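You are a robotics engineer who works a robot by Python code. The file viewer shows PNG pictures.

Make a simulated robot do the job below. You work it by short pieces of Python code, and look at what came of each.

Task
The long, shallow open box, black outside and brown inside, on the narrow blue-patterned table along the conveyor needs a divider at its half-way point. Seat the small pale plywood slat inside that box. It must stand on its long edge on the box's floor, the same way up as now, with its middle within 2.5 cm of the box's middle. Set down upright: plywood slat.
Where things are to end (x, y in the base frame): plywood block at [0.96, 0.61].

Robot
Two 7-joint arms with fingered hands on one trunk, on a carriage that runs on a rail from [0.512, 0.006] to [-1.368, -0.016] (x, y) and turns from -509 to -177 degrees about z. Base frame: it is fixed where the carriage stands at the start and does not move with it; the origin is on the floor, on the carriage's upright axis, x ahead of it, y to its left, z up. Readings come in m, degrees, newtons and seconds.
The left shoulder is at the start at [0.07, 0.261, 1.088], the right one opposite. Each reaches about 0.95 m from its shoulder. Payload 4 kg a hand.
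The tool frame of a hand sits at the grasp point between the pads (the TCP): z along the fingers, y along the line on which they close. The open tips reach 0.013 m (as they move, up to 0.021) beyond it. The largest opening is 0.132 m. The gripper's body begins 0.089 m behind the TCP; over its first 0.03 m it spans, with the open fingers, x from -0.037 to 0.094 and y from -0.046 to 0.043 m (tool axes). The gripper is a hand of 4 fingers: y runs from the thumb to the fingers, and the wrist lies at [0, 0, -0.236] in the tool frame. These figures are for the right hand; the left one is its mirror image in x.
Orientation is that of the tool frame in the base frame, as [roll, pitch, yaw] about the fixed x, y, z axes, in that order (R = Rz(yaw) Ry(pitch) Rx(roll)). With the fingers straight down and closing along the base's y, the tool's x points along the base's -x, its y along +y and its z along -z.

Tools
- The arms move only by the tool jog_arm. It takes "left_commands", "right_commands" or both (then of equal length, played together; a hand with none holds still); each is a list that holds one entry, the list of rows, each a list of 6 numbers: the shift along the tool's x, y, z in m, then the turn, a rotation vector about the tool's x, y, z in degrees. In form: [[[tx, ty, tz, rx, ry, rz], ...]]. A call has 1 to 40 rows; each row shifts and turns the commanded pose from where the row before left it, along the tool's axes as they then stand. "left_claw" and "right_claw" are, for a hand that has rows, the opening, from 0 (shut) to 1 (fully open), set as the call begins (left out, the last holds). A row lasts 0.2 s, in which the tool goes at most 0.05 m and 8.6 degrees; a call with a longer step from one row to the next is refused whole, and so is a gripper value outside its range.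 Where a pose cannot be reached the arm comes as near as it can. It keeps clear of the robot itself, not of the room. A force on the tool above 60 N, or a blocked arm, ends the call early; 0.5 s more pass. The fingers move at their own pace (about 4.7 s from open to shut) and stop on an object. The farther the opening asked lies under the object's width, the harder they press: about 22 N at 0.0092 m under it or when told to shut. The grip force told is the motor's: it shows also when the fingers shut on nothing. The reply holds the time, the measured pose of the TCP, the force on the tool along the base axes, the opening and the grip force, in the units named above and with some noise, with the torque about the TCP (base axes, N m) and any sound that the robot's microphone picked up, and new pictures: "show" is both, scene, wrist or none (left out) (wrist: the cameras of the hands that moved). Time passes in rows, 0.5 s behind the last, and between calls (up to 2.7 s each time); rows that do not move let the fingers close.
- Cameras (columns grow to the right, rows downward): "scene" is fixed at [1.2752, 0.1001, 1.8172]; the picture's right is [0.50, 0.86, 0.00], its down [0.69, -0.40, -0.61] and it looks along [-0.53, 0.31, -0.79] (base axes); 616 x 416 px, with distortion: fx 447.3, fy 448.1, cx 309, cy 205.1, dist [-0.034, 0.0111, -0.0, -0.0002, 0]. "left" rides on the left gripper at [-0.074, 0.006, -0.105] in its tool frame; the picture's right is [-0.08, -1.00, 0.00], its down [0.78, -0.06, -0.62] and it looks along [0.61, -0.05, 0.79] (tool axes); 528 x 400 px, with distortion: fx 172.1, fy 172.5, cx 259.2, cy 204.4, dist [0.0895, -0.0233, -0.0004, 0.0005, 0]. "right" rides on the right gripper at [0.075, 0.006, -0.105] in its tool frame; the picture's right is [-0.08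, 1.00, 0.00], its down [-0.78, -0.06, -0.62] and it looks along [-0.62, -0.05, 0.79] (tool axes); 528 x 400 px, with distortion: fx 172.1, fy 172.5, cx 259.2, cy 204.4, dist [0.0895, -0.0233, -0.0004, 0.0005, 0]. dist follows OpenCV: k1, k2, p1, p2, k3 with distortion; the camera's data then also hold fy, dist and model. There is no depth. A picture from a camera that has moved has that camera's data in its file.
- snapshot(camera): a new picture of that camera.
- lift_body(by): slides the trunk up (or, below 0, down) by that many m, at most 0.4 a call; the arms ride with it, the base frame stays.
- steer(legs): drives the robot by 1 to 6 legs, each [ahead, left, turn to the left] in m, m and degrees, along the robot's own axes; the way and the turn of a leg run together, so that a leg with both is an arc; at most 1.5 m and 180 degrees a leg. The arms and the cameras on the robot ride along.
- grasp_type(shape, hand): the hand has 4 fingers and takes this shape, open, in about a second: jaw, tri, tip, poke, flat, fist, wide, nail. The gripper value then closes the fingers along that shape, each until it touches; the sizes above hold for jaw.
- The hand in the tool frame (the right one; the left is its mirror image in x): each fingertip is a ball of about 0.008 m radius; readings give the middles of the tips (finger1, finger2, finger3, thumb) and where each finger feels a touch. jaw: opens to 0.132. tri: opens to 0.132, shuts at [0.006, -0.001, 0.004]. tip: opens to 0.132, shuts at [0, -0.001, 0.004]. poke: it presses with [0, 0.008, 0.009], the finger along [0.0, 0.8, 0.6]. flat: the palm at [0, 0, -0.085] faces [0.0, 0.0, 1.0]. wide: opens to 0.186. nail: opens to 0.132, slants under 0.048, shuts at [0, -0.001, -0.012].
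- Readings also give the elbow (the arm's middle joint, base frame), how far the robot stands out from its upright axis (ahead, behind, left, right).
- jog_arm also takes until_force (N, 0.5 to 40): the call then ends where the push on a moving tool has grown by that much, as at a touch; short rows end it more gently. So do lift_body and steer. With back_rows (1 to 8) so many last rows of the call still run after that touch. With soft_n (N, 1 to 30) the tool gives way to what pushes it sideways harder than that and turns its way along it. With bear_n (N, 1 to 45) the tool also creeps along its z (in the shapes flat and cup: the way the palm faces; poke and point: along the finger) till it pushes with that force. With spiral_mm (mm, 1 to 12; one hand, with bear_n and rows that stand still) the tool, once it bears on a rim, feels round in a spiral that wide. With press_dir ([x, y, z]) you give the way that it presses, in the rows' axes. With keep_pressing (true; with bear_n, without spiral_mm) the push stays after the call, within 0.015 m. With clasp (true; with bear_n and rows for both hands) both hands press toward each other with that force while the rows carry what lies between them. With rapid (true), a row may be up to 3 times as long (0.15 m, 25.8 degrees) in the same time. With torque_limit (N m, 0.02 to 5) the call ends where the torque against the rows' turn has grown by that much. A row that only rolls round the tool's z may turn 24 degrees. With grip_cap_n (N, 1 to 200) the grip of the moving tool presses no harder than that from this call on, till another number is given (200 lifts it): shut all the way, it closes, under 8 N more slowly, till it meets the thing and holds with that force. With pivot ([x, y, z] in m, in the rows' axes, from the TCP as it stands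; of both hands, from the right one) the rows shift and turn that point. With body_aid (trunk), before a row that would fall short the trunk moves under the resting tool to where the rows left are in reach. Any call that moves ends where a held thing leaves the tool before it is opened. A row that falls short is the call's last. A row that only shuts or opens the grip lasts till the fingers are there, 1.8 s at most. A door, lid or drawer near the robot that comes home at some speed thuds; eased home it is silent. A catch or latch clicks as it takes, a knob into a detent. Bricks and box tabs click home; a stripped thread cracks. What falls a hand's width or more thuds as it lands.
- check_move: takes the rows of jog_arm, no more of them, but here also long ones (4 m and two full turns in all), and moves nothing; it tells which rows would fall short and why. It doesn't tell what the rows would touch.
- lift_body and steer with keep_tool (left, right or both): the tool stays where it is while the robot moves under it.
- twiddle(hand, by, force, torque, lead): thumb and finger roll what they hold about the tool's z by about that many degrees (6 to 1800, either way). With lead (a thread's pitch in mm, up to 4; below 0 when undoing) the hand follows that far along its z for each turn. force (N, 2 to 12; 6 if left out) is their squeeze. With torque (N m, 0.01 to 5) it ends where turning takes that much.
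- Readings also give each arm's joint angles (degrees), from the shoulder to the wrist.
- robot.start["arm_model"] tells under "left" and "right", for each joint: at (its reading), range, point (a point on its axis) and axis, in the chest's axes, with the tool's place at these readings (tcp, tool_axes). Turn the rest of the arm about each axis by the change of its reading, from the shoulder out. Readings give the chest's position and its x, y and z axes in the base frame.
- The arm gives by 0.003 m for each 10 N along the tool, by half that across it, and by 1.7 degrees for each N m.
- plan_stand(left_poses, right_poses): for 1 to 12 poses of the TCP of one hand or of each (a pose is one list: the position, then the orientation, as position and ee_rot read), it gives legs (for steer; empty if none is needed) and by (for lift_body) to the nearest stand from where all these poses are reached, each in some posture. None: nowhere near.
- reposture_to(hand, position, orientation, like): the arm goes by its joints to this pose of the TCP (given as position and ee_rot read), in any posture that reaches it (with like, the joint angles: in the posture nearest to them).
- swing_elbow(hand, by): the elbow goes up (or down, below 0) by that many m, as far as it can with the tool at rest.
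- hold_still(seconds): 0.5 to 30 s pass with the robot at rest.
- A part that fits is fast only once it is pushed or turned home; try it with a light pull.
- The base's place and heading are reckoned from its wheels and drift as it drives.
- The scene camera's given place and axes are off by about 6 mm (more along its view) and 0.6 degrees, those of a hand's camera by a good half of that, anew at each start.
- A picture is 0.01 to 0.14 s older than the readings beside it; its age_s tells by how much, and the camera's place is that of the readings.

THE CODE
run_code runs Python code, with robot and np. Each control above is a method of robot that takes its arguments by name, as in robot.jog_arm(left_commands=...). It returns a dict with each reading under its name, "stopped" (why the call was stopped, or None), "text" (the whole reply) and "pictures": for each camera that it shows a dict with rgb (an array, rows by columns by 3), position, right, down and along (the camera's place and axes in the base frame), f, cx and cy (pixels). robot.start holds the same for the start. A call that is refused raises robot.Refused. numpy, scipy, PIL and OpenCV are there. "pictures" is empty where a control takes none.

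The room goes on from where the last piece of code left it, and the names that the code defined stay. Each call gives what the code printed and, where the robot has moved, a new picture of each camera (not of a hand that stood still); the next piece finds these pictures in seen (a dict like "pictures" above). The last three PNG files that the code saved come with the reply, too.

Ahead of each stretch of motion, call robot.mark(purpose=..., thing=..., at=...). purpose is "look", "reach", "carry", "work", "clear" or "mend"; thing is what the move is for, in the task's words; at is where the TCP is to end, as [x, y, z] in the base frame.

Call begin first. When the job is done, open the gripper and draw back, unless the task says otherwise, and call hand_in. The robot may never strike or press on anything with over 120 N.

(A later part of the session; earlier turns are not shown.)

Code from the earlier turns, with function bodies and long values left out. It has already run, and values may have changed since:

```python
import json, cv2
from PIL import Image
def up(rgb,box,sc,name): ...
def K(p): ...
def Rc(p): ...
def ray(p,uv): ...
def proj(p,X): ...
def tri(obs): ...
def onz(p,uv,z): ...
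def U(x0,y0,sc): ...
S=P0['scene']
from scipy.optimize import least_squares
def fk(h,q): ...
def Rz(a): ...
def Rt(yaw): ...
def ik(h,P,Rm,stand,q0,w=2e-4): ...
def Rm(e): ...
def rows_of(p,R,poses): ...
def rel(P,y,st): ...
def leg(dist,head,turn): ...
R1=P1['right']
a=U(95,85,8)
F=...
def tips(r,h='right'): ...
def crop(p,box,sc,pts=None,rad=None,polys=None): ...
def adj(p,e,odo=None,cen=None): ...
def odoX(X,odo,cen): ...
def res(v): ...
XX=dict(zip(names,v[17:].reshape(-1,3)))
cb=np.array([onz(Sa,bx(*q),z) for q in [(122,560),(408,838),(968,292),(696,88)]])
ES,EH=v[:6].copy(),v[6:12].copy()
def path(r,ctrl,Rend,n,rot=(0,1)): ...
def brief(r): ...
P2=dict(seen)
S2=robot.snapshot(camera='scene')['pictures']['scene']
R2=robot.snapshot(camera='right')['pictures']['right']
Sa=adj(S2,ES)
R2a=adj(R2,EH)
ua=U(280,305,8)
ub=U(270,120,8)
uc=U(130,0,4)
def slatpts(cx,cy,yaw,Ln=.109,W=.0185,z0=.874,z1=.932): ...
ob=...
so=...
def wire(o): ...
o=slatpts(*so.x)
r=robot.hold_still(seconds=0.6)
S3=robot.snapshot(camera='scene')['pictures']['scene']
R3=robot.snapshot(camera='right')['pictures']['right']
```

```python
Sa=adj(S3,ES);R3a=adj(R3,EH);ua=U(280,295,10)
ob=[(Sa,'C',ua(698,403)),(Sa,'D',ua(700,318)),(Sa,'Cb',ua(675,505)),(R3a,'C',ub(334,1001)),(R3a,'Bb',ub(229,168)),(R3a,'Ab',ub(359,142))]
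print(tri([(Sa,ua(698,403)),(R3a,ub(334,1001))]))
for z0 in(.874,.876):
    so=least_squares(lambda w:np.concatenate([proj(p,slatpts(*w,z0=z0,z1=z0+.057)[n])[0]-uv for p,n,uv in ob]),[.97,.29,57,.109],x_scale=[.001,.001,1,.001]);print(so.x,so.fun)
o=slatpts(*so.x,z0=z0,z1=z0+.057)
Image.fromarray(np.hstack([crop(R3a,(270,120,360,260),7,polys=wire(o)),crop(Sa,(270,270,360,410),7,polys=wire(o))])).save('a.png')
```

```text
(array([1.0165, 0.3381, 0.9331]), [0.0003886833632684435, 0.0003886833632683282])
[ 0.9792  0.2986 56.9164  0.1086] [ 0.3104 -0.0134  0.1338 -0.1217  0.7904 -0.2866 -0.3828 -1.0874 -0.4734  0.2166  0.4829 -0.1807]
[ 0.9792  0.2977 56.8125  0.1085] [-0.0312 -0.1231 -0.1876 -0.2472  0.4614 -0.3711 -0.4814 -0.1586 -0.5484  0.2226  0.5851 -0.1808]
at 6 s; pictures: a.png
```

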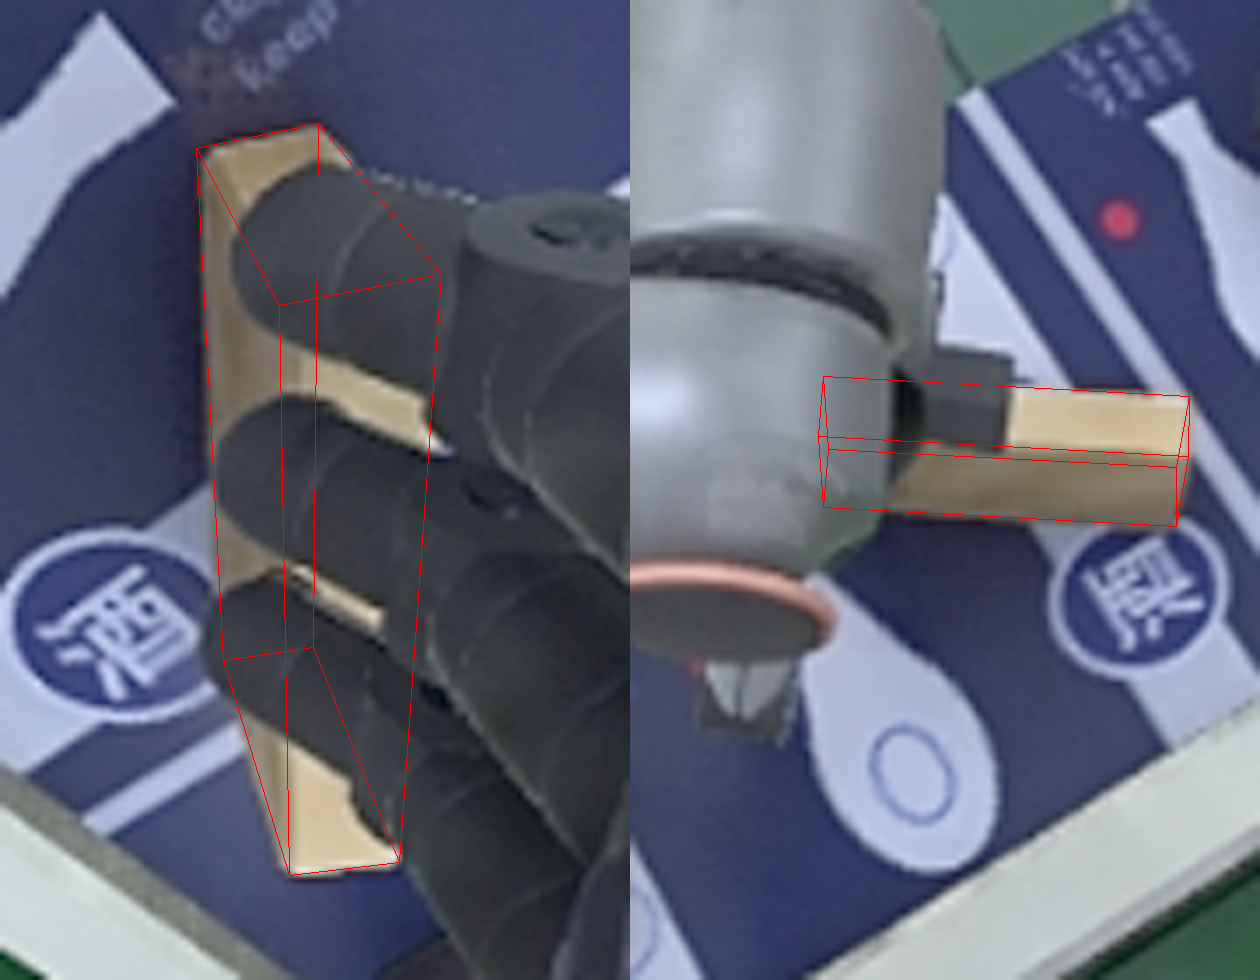

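```python
SL=np.array([.9792,.298]);SY=56.8
rw=path(r,[np.r_[SL,.972],np.r_[SL,.956]],Rt(SY),6)
ck=robot.check_move(right_commands=[rw+[[0,0,.038,0,0,0]]])['text'];print(ck)
if ck.startswith('every'):
    robot.mark(purpose='reach',thing='plywood slat',at=[.9792,.298,.918])
    r=robot.jog_arm(right_commands=[rw],show='wrist');brief(r)
    R4a=adj(r['pictures']['right'],EH)
    Image.fromarray(crop(R4a,(185,70,345,240),6,polys=wire(o))).save('a.png')
```

```text
every row is in reach
right fingertips at the last pose, as now bent (base frame): [[0.936, 0.299, 0.912], [0.948, 0.318, 0.912], [0.961, 0.338, 0.912], [1.013, 0.276, 0.914]]
clock: 7.4
right_position: [0.9788, 0.2988, 0.9567]
right_ee_rot: [-179.8, -0.1, -123.1]
right_ft_force: [-0.1, 0.2, -0.4]
right_ft_torque: [0.02, 0.0, 0.0]
right_opening: 0.0597
right_grasp_force: 0.1
right_shape: jaw
right_fingertips: [[0.0233, 0.0378, 0.005], [0.0007, 0.0374, 0.0052], [-0.0231, 0.0376, 0.0044], [0.0004, -0.0391, 0.0036]]
right_joint angles: [101.6, 2.2, -106.3, 22.0, -71.2, 95.0, 83.6]
right_elbow: [0.7975, 0.0242, 1.1534]
right joints allow a turn about the tool's z of: [90.0, -250.0]
trunk travel left (down, up): [-0.565, 0.375]
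robot x, y, heading: [0.2973, 0.0044, 31.5]
stands out: [0.799, 1.671, 1.066, 0.327]
chest position: [0.2963, 0.0042, 1.0889]
chest axes: [[0.8523, 0.5231, 0.0001], [-0.5231, 0.8523, 0.0001], [0.0, -0.0001, 1.0]]
stopped None
at 7 s; pictures: scene, right, a.png
```

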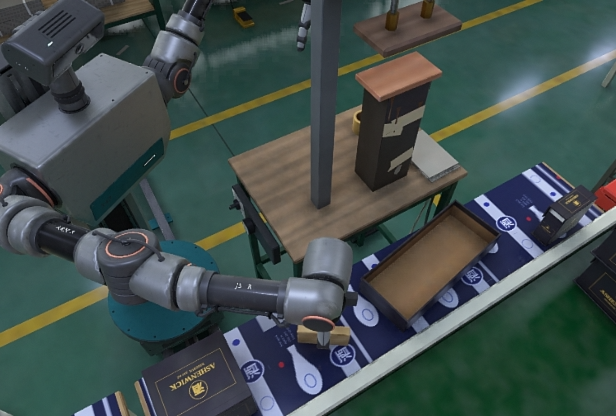

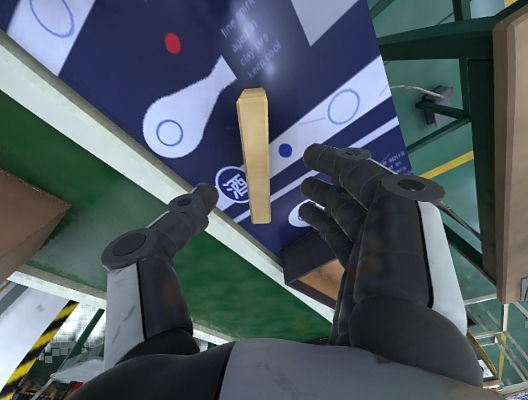

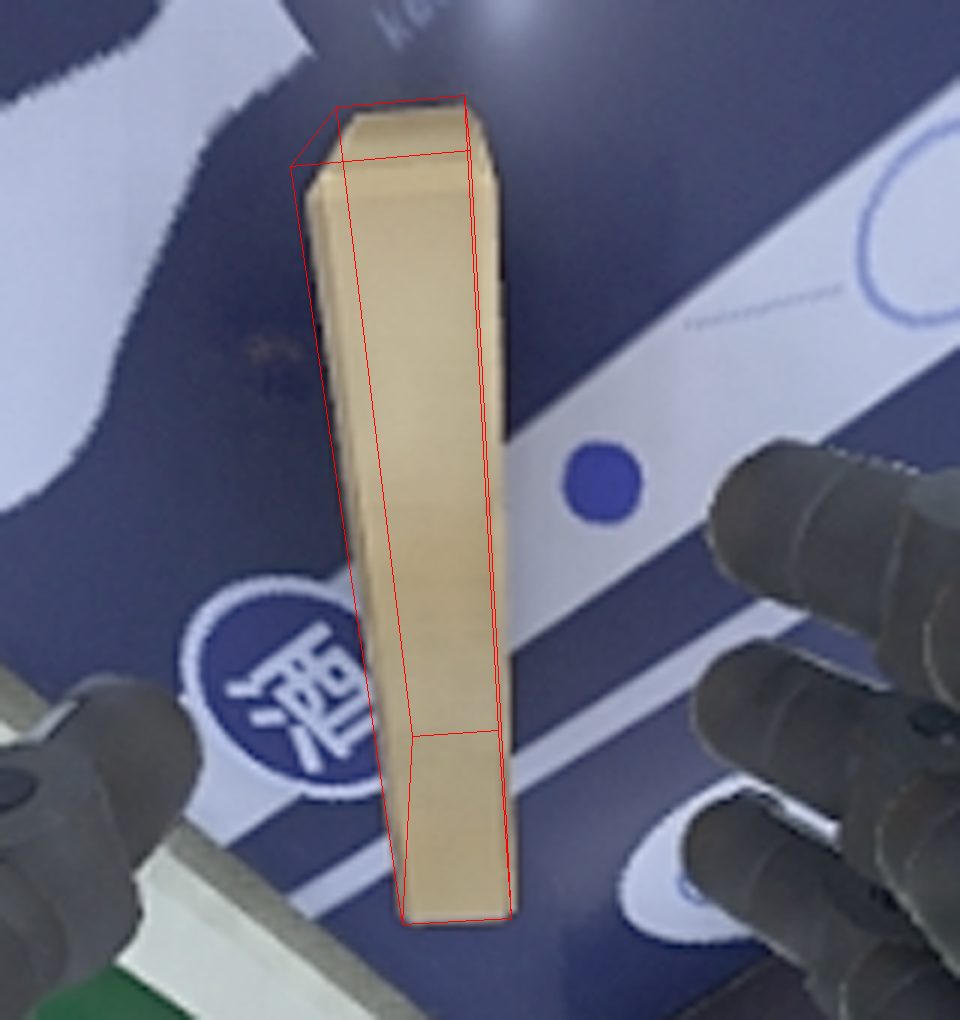

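```python
ud=U(185,70,6)
ob=[(R4a,'B',ud(303,186)),(R4a,'A',ud(497,172)),(R4a,'C',ud(401,925)),(R4a,'D',ud(518,921))]
so=least_squares(lambda w:np.concatenate([proj(p,slatpts(*w,z0=.876,z1=.933)[n])[0]-uv for p,n,uv in ob]),[.97,.29,57,.109,.018],x_scale=[.001,.001,1,.001,.001]);print(so.x,so.fun)
SY=so.x[2];Gp=np.r_[so.x[:2],.918]+Rz(SY)@[0,.0008,0]
assert np.linalg.norm(Gp[:2]-SL)<.005 and abs(SY-56.8)<3
robot.mark(purpose='reach',thing='plywood slat',at=[float(x) for x in Gp])
r=robot.jog_arm(right_commands=[path(r,[Gp],Rt(SY),5)],right_claw=0.30)
print(r['stopped'],r['right_position'],r['right_ft_force'],r['right_opening'])
if r['stopped'] is None and np.linalg.norm(r['right_ft_force'])<3:
    r=robot.jog_arm(right_commands=[[[0]*6]],right_claw=0.0,grip_cap_n=14,show='wrist');brief(r)
    R5a=adj(r['pictures']['right'],EH)
    Image.fromarray(crop(R5a,(185,100,345,270),6,polys=wire(slatpts(*so.x,z0=.876,z1=.933)))).save('a.png')
```

```text
[ 0.9789  0.2993 56.0832  0.1071  0.02  ] [ 0.0606  0.0465 -0.0399 -0.0527 -0.0885  0.1219  0.0534 -0.1112]
None [0.9791, 0.2987, 0.9157] [0.0, -0.1, -0.1] 0.0378
clock: 10.4
right_position: [0.9791, 0.2987, 0.9157]
right_ee_rot: [179.8, 0.1, -123.9]
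right_ft_force: [0.2, 1.1, -0.2]
right_mean force: [0.0, 0.01, -0.03]
right_ft_torque: [-0.01, 0.01, 0.01]
right_opening: 0.0167
right_grasp_force: 14.0
right_shape: jaw
right_fingertips: [[0.0227, 0.0152, 0.005], [0.0003, 0.015, 0.0052], [-0.0228, 0.0152, 0.0046], [-0.0002, -0.0178, 0.0037]]
right_touch: [[0.0232, 0.0087, 0.0048], [0.0001, 0.009, 0.0052], [-0.0228, 0.0091, 0.0052], [0.0013, -0.0111, 0.0031]]
right_joint angles: [98.9, 4.1, -106.2, 26.3, -72.0, 91.0, 86.5]
right_elbow: [0.8069, 0.0127, 1.1376]
right joints allow a turn about the tool's z of: [80.0, -260.0]
trunk travel left (down, up): [-0.565, 0.375]
robot x, y, heading: [0.2973, 0.0044, 31.5]
stands out: [0.799, 1.671, 1.066, 0.333]
chest position: [0.2977, 0.0024, 1.0868]
chest axes: [[0.8523, 0.523, 0.0], [-0.523, 0.8523, 0.0], [0.0, 0.0, 1.0]]
stopped None
at 10 s; pictures: scene, right, a.png
```

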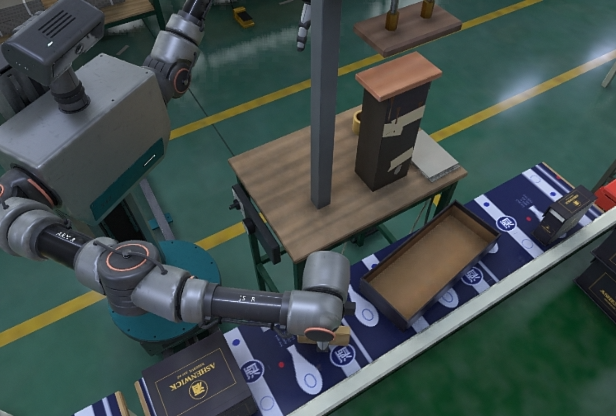

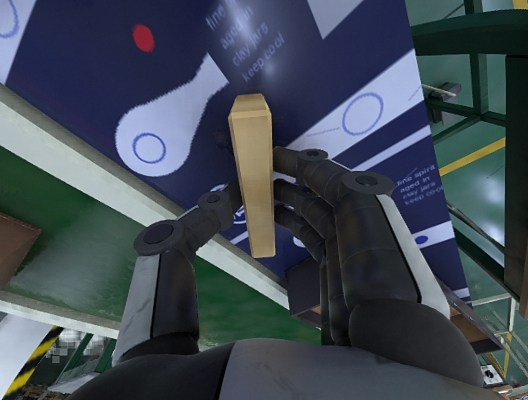

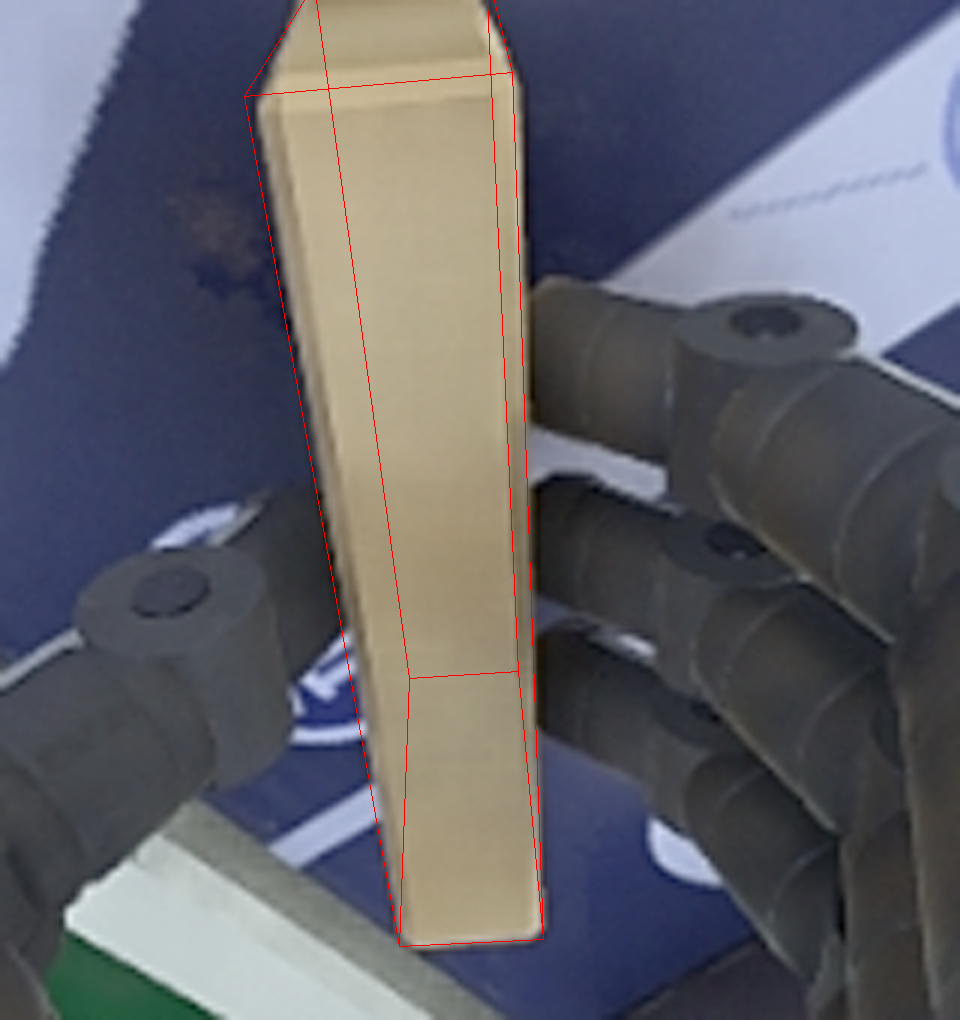

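```python
rg=r;BOX=np.array([.9545,.610]);BY=11.3
bx_,by_,hd=r['robot x, y, heading'];TH2=65.;D2=.507
tgt=Rz(hd-TH2)@np.r_[BOX-[D2,.0065],1.012]+[bx_,by_,0];print(tgt)
p=np.array(r['right_position'])
rw=path(r,[p+[0,0,.075],tgt],Rt(BY+hd-TH2),17,rot=(.14,1))
print(np.abs(np.array(rw)).max(0))
ck=robot.check_move(right_commands=[rw+[[0,0,.1,0,0,0]]])['text'];print(ck)
if ck.startswith('every'):
    robot.mark(purpose='carry',thing='plywood slat',at=[float(x) for x in tgt])
    r=robot.jog_arm(right_commands=[rw]);brief(r)
```

```text
[1.0036 0.2607 1.012 ]
[0.003  0.005  0.01   0.0253 0.0056 8.3895]
every row is in reach
right fingertips at the last pose, as now bent (base frame): [[0.987, 0.284, 0.908], [1.008, 0.275, 0.908], [1.03, 0.266, 0.908], [0.996, 0.244, 0.91]]
clock: 14.2
right_position: [1.0023, 0.2617, 1.0121]
right_ee_rot: [179.9, -0.1, 157.7]
right_ft_force: [0.0, -0.3, -0.8]
right_ft_torque: [0.02, 0.02, -0.02]
right_opening: 0.0167
right_grasp_force: 14.0
right_shape: jaw
right_fingertips: [[0.0227, 0.0152, 0.005], [0.0003, 0.015, 0.0052], [-0.0228, 0.0152, 0.0046], [-0.0002, -0.0178, 0.0037]]
right_touch: [[0.0237, 0.0097, 0.0052], [0.0, 0.009, 0.0058], [-0.0228, 0.0083, 0.0058], [0.0002, -0.011, 0.0035]]
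right_joint angles: [106.1, 5.5, -106.3, 20.8, -70.5, 99.7, 158.5]
right_elbow: [0.8038, 0.0017, 1.1831]
right joints allow a turn about the tool's z of: [10.0, -330.0]
trunk travel left (down, up): [-0.565, 0.375]
robot x, y, heading: [0.2973, 0.0044, 31.5]
stands out: [0.8, 1.671, 1.066, 0.339]
chest position: [0.2977, 0.0024, 1.0868]
chest axes: [[0.8523, 0.5231, -0.0001], [-0.5231, 0.8523, 0.0001], [0.0001, 0.0, 1.0]]
stopped None
at 14 s; pictures: scene, right
```

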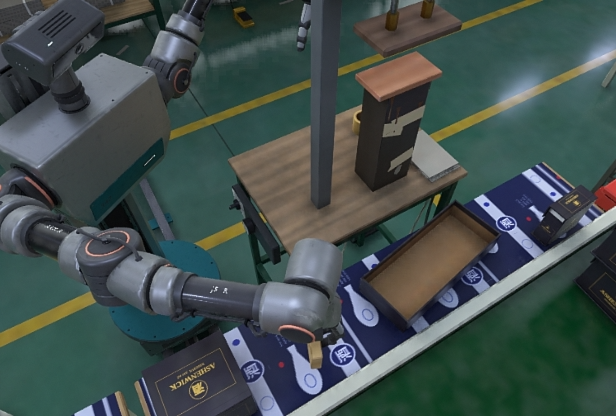

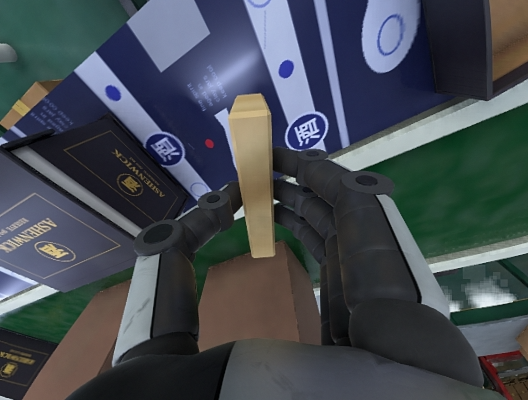

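```python
P6=dict(seen);r6=r
robot.mark(purpose='carry',thing='plywood slat',at=[.9545,.610,1.012])
r=robot.steer(legs=[leg(D2-bx_,hd,TH2-hd-0.3)]);brief(r)
R7=robot.snapshot(camera='right')['pictures']['right'];S7=r['pictures']['scene']
Image.fromarray(crop(adj(R7,EH),(0,0,528,300),3,polys=[np.concatenate([np.linspace(cb[i],cb[(i+1)%4],15) for i in range(4)])])).save('a.png')
```

```text
clock: 16.7
right_position: [0.9652, 0.6013, 1.0118]
right_ee_rot: [179.9, -0.1, -169.7]
right_ft_force: [0.1, 0.3, 0.4]
right_ft_torque: [-0.02, 0.01, -0.01]
right_opening: 0.0167
right_grasp_force: 14.1
right_shape: jaw
right_fingertips: [[0.0227, 0.0152, 0.005], [0.0003, 0.015, 0.0052], [-0.0228, 0.0152, 0.0046], [-0.0002, -0.0178, 0.0037]]
right_touch: [[0.0229, 0.0084, 0.0054], [0.0, 0.0092, 0.0056], [-0.0229, 0.0088, 0.0054], [0.0, -0.0115, 0.003]]
right_joint angles: [106.0, 5.5, -106.3, 20.8, -70.5, 99.7, 158.4]
right_elbow: [0.9375, 0.2786, 1.1818]
trunk travel left (down, up): [-0.565, 0.375]
robot x, y, heading: [0.5081, 0.0087, 64.0]
stands out: [0.8, 1.047, 1.917, 0.339]
chest position: [0.5069, 0.0062, 1.0885]
chest axes: [[0.4394, 0.8983, -0.0003], [-0.8983, 0.4394, 0.0], [0.0001, 0.0003, 1.0]]
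stopped None
at 17 s; pictures: scene, right, left, a.png
```

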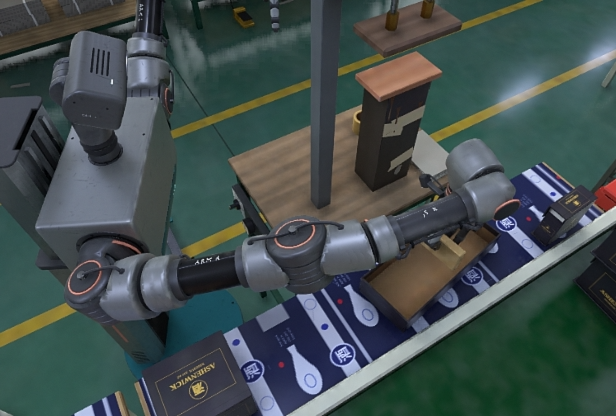

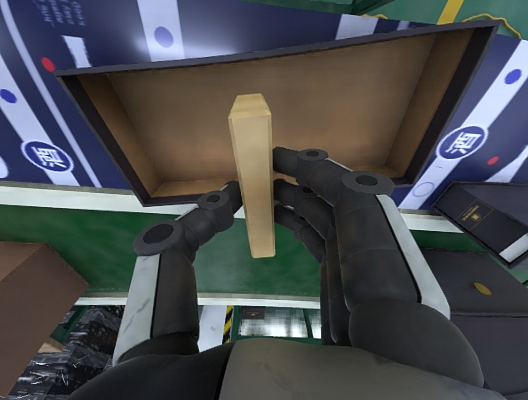

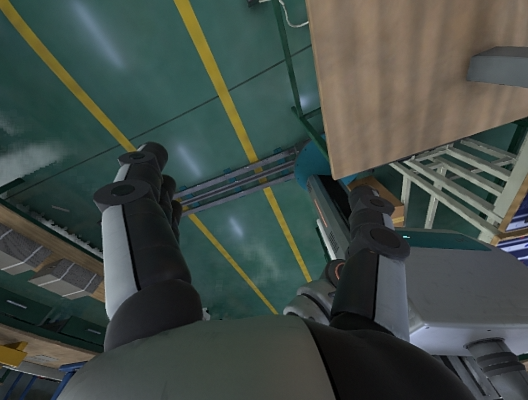

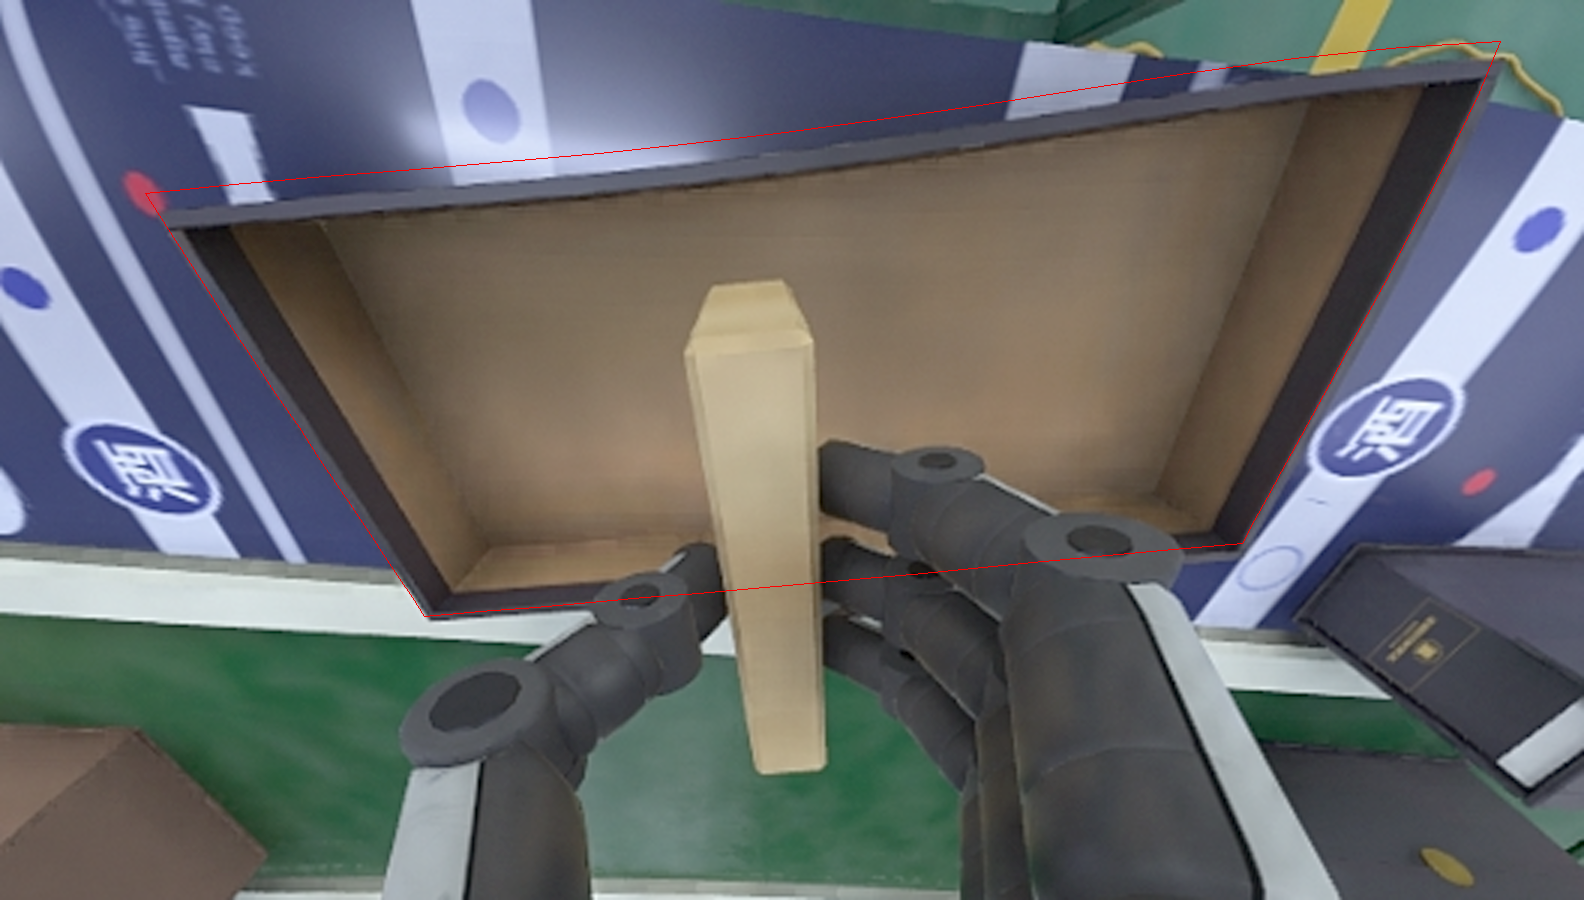

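```python
R7a=adj(R7,EH);ue=U(0,0,3)
for z in(.927,.93,.933):
    cc=np.array([onz(R7a,ue(*q),z) for q in [(163,213),(428,621),(1248,549),(1501,60)]]);print(z,cc.mean(0),np.linalg.norm(cc-np.roll(cc,1,0),axis=1), np.degrees(np.arctan2(*(cc[2]+cc[3]-cc[0]-cc[1])[1::-1])))
    ci=np.array([onz(R7a,ue(*q),z) for q in [(181,230),(435,615),(1241,543),(1483,78)]]);print('  inner',ci.mean(0),np.linalg.norm(ci-np.roll(ci,1,0),axis=1))
print('dots',onz(R7a,ue(491,111),.875),XX['dot2'],onz(R7a,ue(145,193),.875),XX['red'],onz(R7a,ue(25,288),.875),XX['dot3'])
for z in (.876,.88,.885):print('floor corners',z,[onz(R7a,ue(*q),z) for q in[(490,545),(1157,490)]])
print(ci)
# slat in the hand
ob=[(R7a,'B',ue(684,348)),(R7a,'A',ue(815,338)),(R7a,'C',ue(755,775)),(R7a,'D',ue(827,771)),(R7a,'Bb',ue(708,286)),(R7a,'Ab',ue(787,278))]
for zt in(.016,.0173,.019):
    z1=r['right_position'][2]+zt
    so2=least_squares(lambda w:np.concatenate([proj(p,slatpts(*w,z0=z1-.057,z1=z1)[n])[0]-uv for p,n,uv in ob]),[.96,.6,10,.109,.018],x_scale=[.001,.001,1,.001,.001]);print(so2.x,so2.fun.round(1))
o=slatpts(*so2.x,z0=z1-.057,z1=z1)
Image.fromarray(crop(adj(S7,ES),(350,190,510,340),7,polys=wire(o)+[cc])).save('a.png')
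```

```text
0.927 [0.9583 0.613  0.927 ] [0.3462 0.1431 0.3497 0.1383] 101.32915339781574
  inner [0.9586 0.6131 0.927 ] [0.3415 0.1362 0.3412 0.1317]
0.93 [0.9573 0.6128 0.93  ] [0.3407 0.1409 0.3442 0.1361] 101.32915339781574
  inner [0.9576 0.6128 0.93  ] [0.3361 0.134  0.3358 0.1296]
0.933 [0.9563 0.6125 0.933 ] [0.3352 0.1386 0.3386 0.1339] 101.32915339781576
  inner [0.9566 0.6125 0.933 ] [0.3307 0.1319 0.3304 0.1275]
dots [0.8884 0.5029 0.875 ] [0.8857 0.4995 0.8737] [0.9235 0.3814 0.875 ] [0.9215 0.3778 0.8738] [0.9582 0.32   0.875 ] [0.9555 0.3164 0.8739]
floor corners 0.876 [array([1.0525, 0.4622, 0.876 ]), array([0.9902, 0.7895, 0.876 ])]
floor corners 0.88 [array([1.0499, 0.4644, 0.88  ]), array([0.9886, 0.7862, 0.88  ])]
floor corners 0.885 [array([1.0467, 0.4672, 0.885 ]), array([0.9867, 0.7822, 0.885 ])]
[[0.9245 0.4379 0.933 ]
 [1.054  0.4631 0.933 ]
 [0.9866 0.7866 0.933 ]
 [0.8614 0.7625 0.933 ]]
[ 0.9676  0.6031 10.3422  0.1091  0.0196] [-1.5 -1.  -2.  -1.4  0.4 -0.1 -0.4  0.1  2.   1.8  3.4  1.8]
[ 0.9666  0.603  10.3464  0.1074  0.0193] [-1.5 -0.9 -2.  -1.4  0.4 -0.1 -0.4  0.1  2.1  1.7  3.4  1.7]
[ 0.9653  0.6028 10.352   0.1053  0.019 ] [-1.5 -0.8 -1.9 -1.2  0.3 -0.1 -0.4  0.1  2.2  1.5  3.4  1.5]
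at 17 s; pictures: a.png
```

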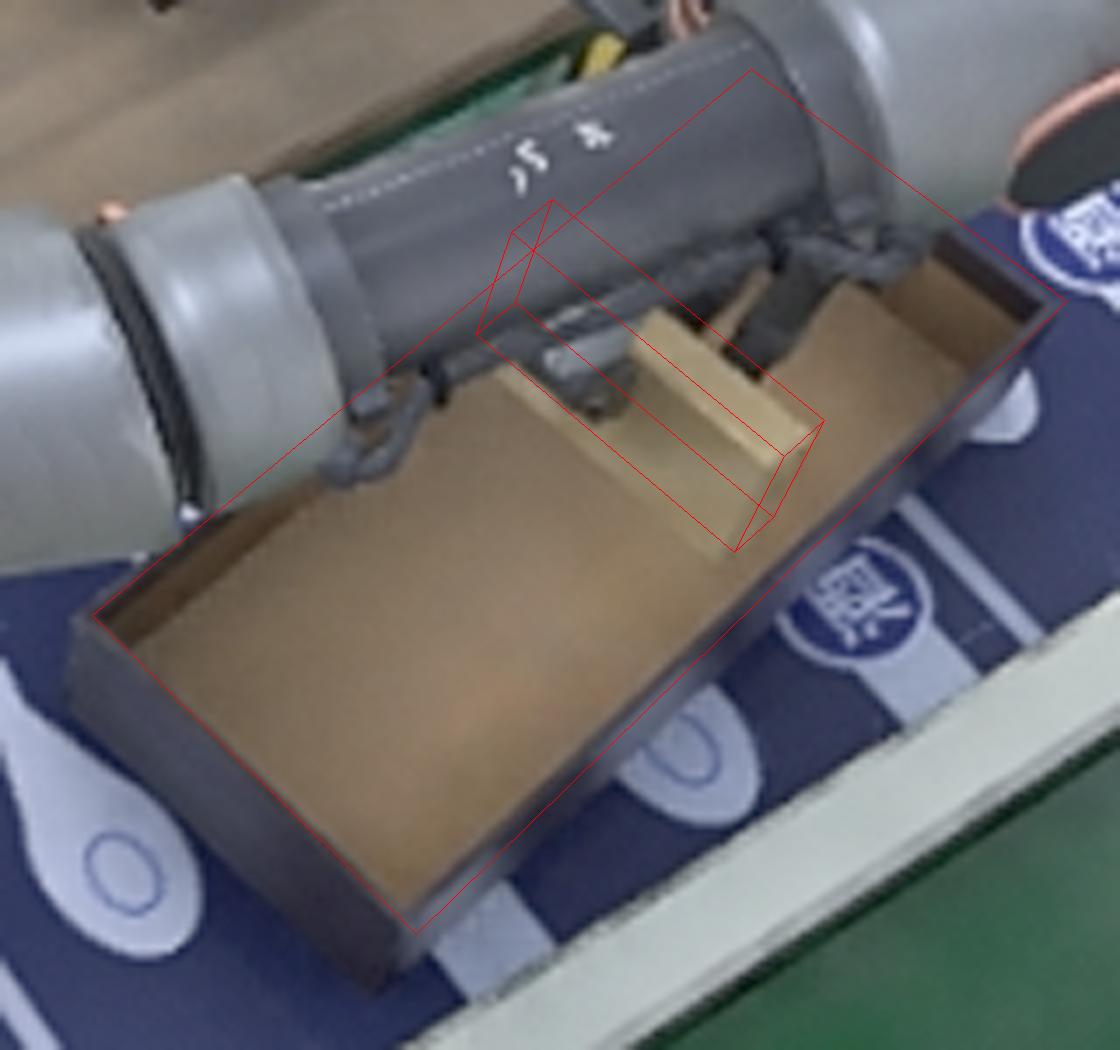

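```python
T=np.array([.9567,.6125])
rw=path(r,[np.r_[T,.99],np.r_[T,.97],np.r_[T,.930]],Rt(11.3),8)
ck=robot.check_move(right_commands=[rw+[[0,0,.018,0,0,0]]])['text'];print(ck)
if ck.startswith('every'):
    robot.mark(purpose='carry',thing='plywood slat',at=[.9567,.6125,.919])
    r=robot.jog_arm(right_commands=[rw]);print(r['stopped'],r['right_position'],r['right_ee_rot'],r['right_ft_force'])
    if r['stopped'] is None and np.linalg.norm(r['right_ft_force'])<2.5:
        r=robot.jog_arm(right_commands=[[[0,0,.002,0,0,0]]*3+[[0,0,.0015,0,0,0]]*8],until_force=3,show='both');brief(r)
```

```text
every row is in reach
right fingertips at the last pose, as now bent (base frame): [[0.931, 0.623, 0.908], [0.954, 0.627, 0.908], [0.976, 0.632, 0.908], [0.96, 0.595, 0.91]]
None [0.9562, 0.6137, 0.9312] [-180.0, -0.1, -168.7] [0.5, 0.2, -1.8]
clock: 21.0
right_position: [0.9568, 0.6132, 0.92]
right_ee_rot: [179.9, -0.1, -168.7]
right_ft_force: [-0.2, 0.7, 0.6]
right_ft_torque: [0.02, 0.0, 0.02]
right_opening: 0.0166
right_grasp_force: 14.5
right_shape: jaw
right_fingertips: [[0.0227, 0.0135, 0.0045], [-0.0004, 0.0139, 0.0051], [-0.0228, 0.0142, 0.0043], [-0.0002, -0.0178, 0.0037]]
right_touch: [[0.0229, 0.0095, 0.0045], [0.0002, 0.0084, 0.0052], [-0.0227, 0.0087, 0.0051], [0.0003, -0.0109, 0.0028]]
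right_joint angles: [99.1, 6.7, -106.5, 26.2, -72.1, 91.5, 161.0]
right_elbow: [0.9482, 0.282, 1.1368]
right joints allow a turn about the tool's z of: [10.0, -330.0]
trunk travel left (down, up): [-0.565, 0.375]
robot x, y, heading: [0.5082, 0.0087, 64.0]
stands out: [0.806, 1.047, 1.917, 0.349]
chest position: [0.5069, 0.0058, 1.0885]
chest axes: [[0.4392, 0.8984, 0.0001], [-0.8984, 0.4392, 0.0], [-0.0001, -0.0001, 1.0]]
stopped in row 9 (right hand): the force on the tool changed by as much as was asked; the commanded pose now lies on the row's line, as far along as the tool got
stopped stopped in row 9 (right hand): the force on the tool changed by as much as was asked; the commanded pose now lies on the row's line, as far along as the tool got
at 21 s; pictures: scene, right
```

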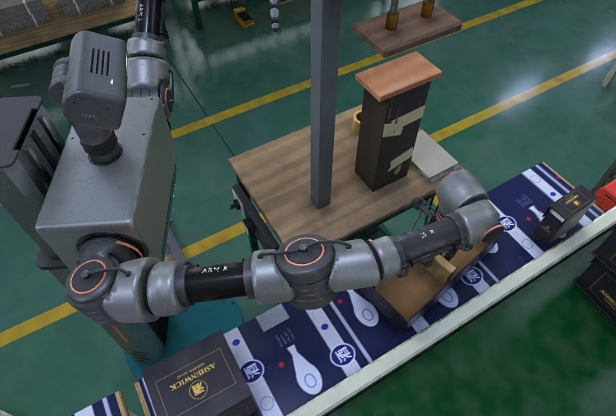

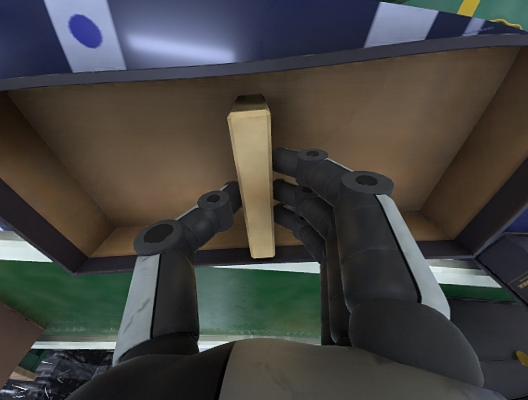

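```python
r8=r
p=np.array(r['right_position']);end=np.array([p[0]-.006,p[1]-.018,1.045])
rw=path(r,[p+[0,0,.06],p+[0,0,.09],end],Rt(11.3),8)
ck=robot.check_move(right_commands=[rw])['text'];print(ck)
if ck.startswith('every'):
    robot.mark(purpose='clear',thing='plywood slat',at=[float(x) for x in end])
    r=robot.jog_arm(right_commands=[[[0]*6]],right_claw=0.32);print(r['stopped'],r['right_opening'],r.get('right_touch'),r['right_position'],r['right_ft_force'])
    if r['right_opening']>.035 and not any(t is not None and len(t) for t in (r.get('right_touch') or [])):
        r=robot.jog_arm(right_commands=[rw],right_claw=0.8,show='both');brief(r)
```

```text
every row is in reach
right fingertips at the last pose, as now bent (base frame): [[0.925, 0.604, 1.04], [0.948, 0.609, 1.04], [0.97, 0.613, 1.04], [0.954, 0.577, 1.042]]
None 0.0414 None [0.9567, 0.6132, 0.9197] [-0.4, -0.2, -0.2]
clock: 24.2
right_position: [0.9488, 0.5961, 1.0447]
right_ee_rot: [179.9, -0.1, -168.7]
right_ft_force: [0.4, 0.6, -0.2]
right_ft_torque: [0.02, 0.01, 0.0]
right_opening: 0.105
right_grasp_force: 0.1
right_shape: jaw
right_fingertips: [[0.0233, 0.0609, 0.0062], [0.0, 0.0598, 0.0054], [-0.0233, 0.0597, 0.0057], [-0.0006, -0.0625, 0.0034]]
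right_joint angles: [108.7, 5.2, -104.8, 22.1, -70.8, 102.4, 159.3]
right_elbow: [0.933, 0.272, 1.1997]
right joints allow a turn about the tool's z of: [10.0, -330.0]
trunk travel left (down, up): [-0.565, 0.375]
robot x, y, heading: [0.5082, 0.0087, 64.0]
stands out: [0.803, 1.047, 1.917, 0.337]
chest position: [0.5069, 0.0058, 1.0885]
chest axes: [[0.4392, 0.8984, 0.0001], [-0.8984, 0.4392, 0.0], [-0.0001, -0.0001, 1.0]]
stopped None
at 24 s; pictures: scene, right
```

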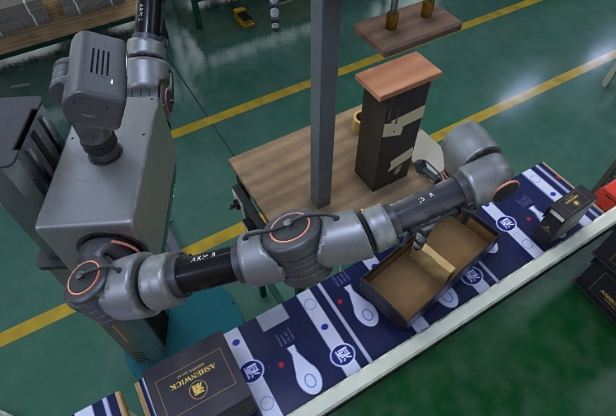

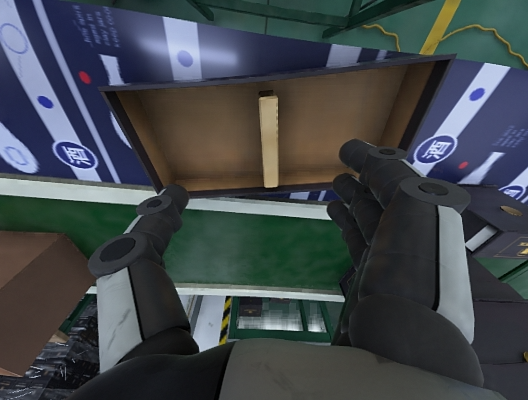

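```python
R9a=adj(seen['right'],EH);S9=seen['scene']
cc=np.array([onz(R9a,q,.93) for q in [(97.5,87),(456.5,54)]]);print('rim corners',cc)
ts=np.array([onz(R9a,q,.937) for q in [(258.5,97),(277.5,96),(278,187),(264,187.5)]]);print('slat top',ts.mean(0),np.linalg.norm(ts-np.roll(ts,1,0),axis=1),'offset from box middle',ts.mean(0)[:2]-[.9575,.6128])
Image.fromarray(crop(R9a,(80,30,480,220),3.5,polys=wire(slatpts(.9575,.6128,11.3,z0=.879,z1=.937)))).save('a.png')
Image.fromarray(np.vstack([crop(S,(120,40,616,416),2),crop(S9,(120,40,616,416),2)])).save('b.png')
for n,(x0,y0,x1,y1) in dict(box=(362,292,440,335),carton=(135,335,255,416),small=(530,180,600,245),tower=(350,45,440,140)).items():
    print(n,cv2.phaseCorrelate(S['rgb'][y0:y1,x0:x1].mean(2),S9['rgb'][y0:y1,x0:x1].mean(2)))
```

```text
rim corners [[0.9199 0.4318 0.93  ]
 [0.8557 0.7689 0.93  ]]
slat top [0.9569 0.6123 0.937 ] [0.109  0.0195 0.1091 0.0202] offset from box middle [-0.0006 -0.0005]
box ((-0.03118222307149665, 0.5522680316677153), 0.9487293566915739)
carton ((0.011313946788462204, 0.4831496822030701), 0.8870103374082412)
small ((0.026598035315451796, -0.012384702712772366), 0.9960829267635505)
tower ((-0.02172689720044474, 0.006531630426152901), 0.9944229723412623)
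at 24 s; pictures: a.png, b.png
```

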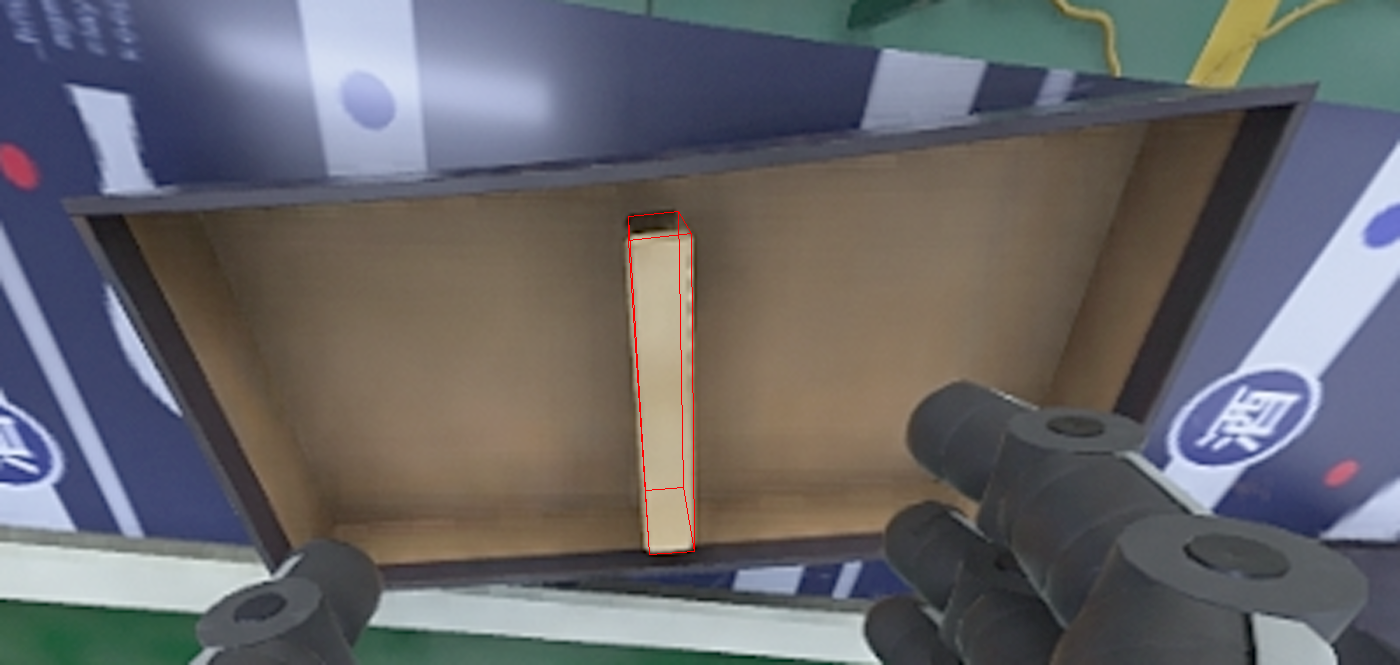

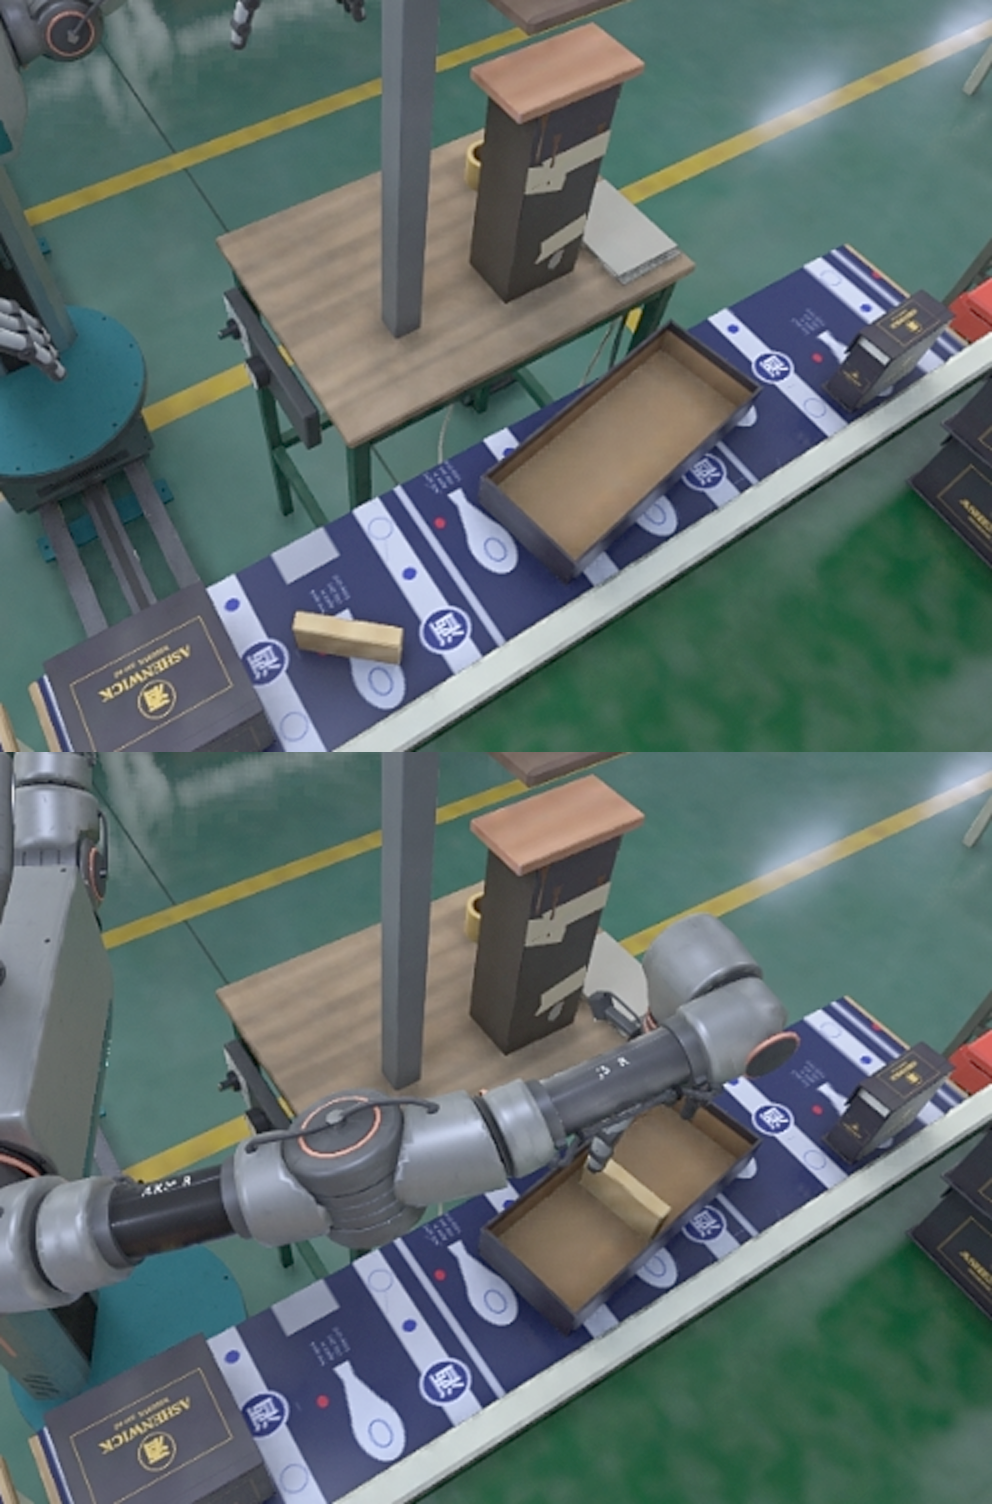

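Request:
hand_in()

```text
Handed in.
```

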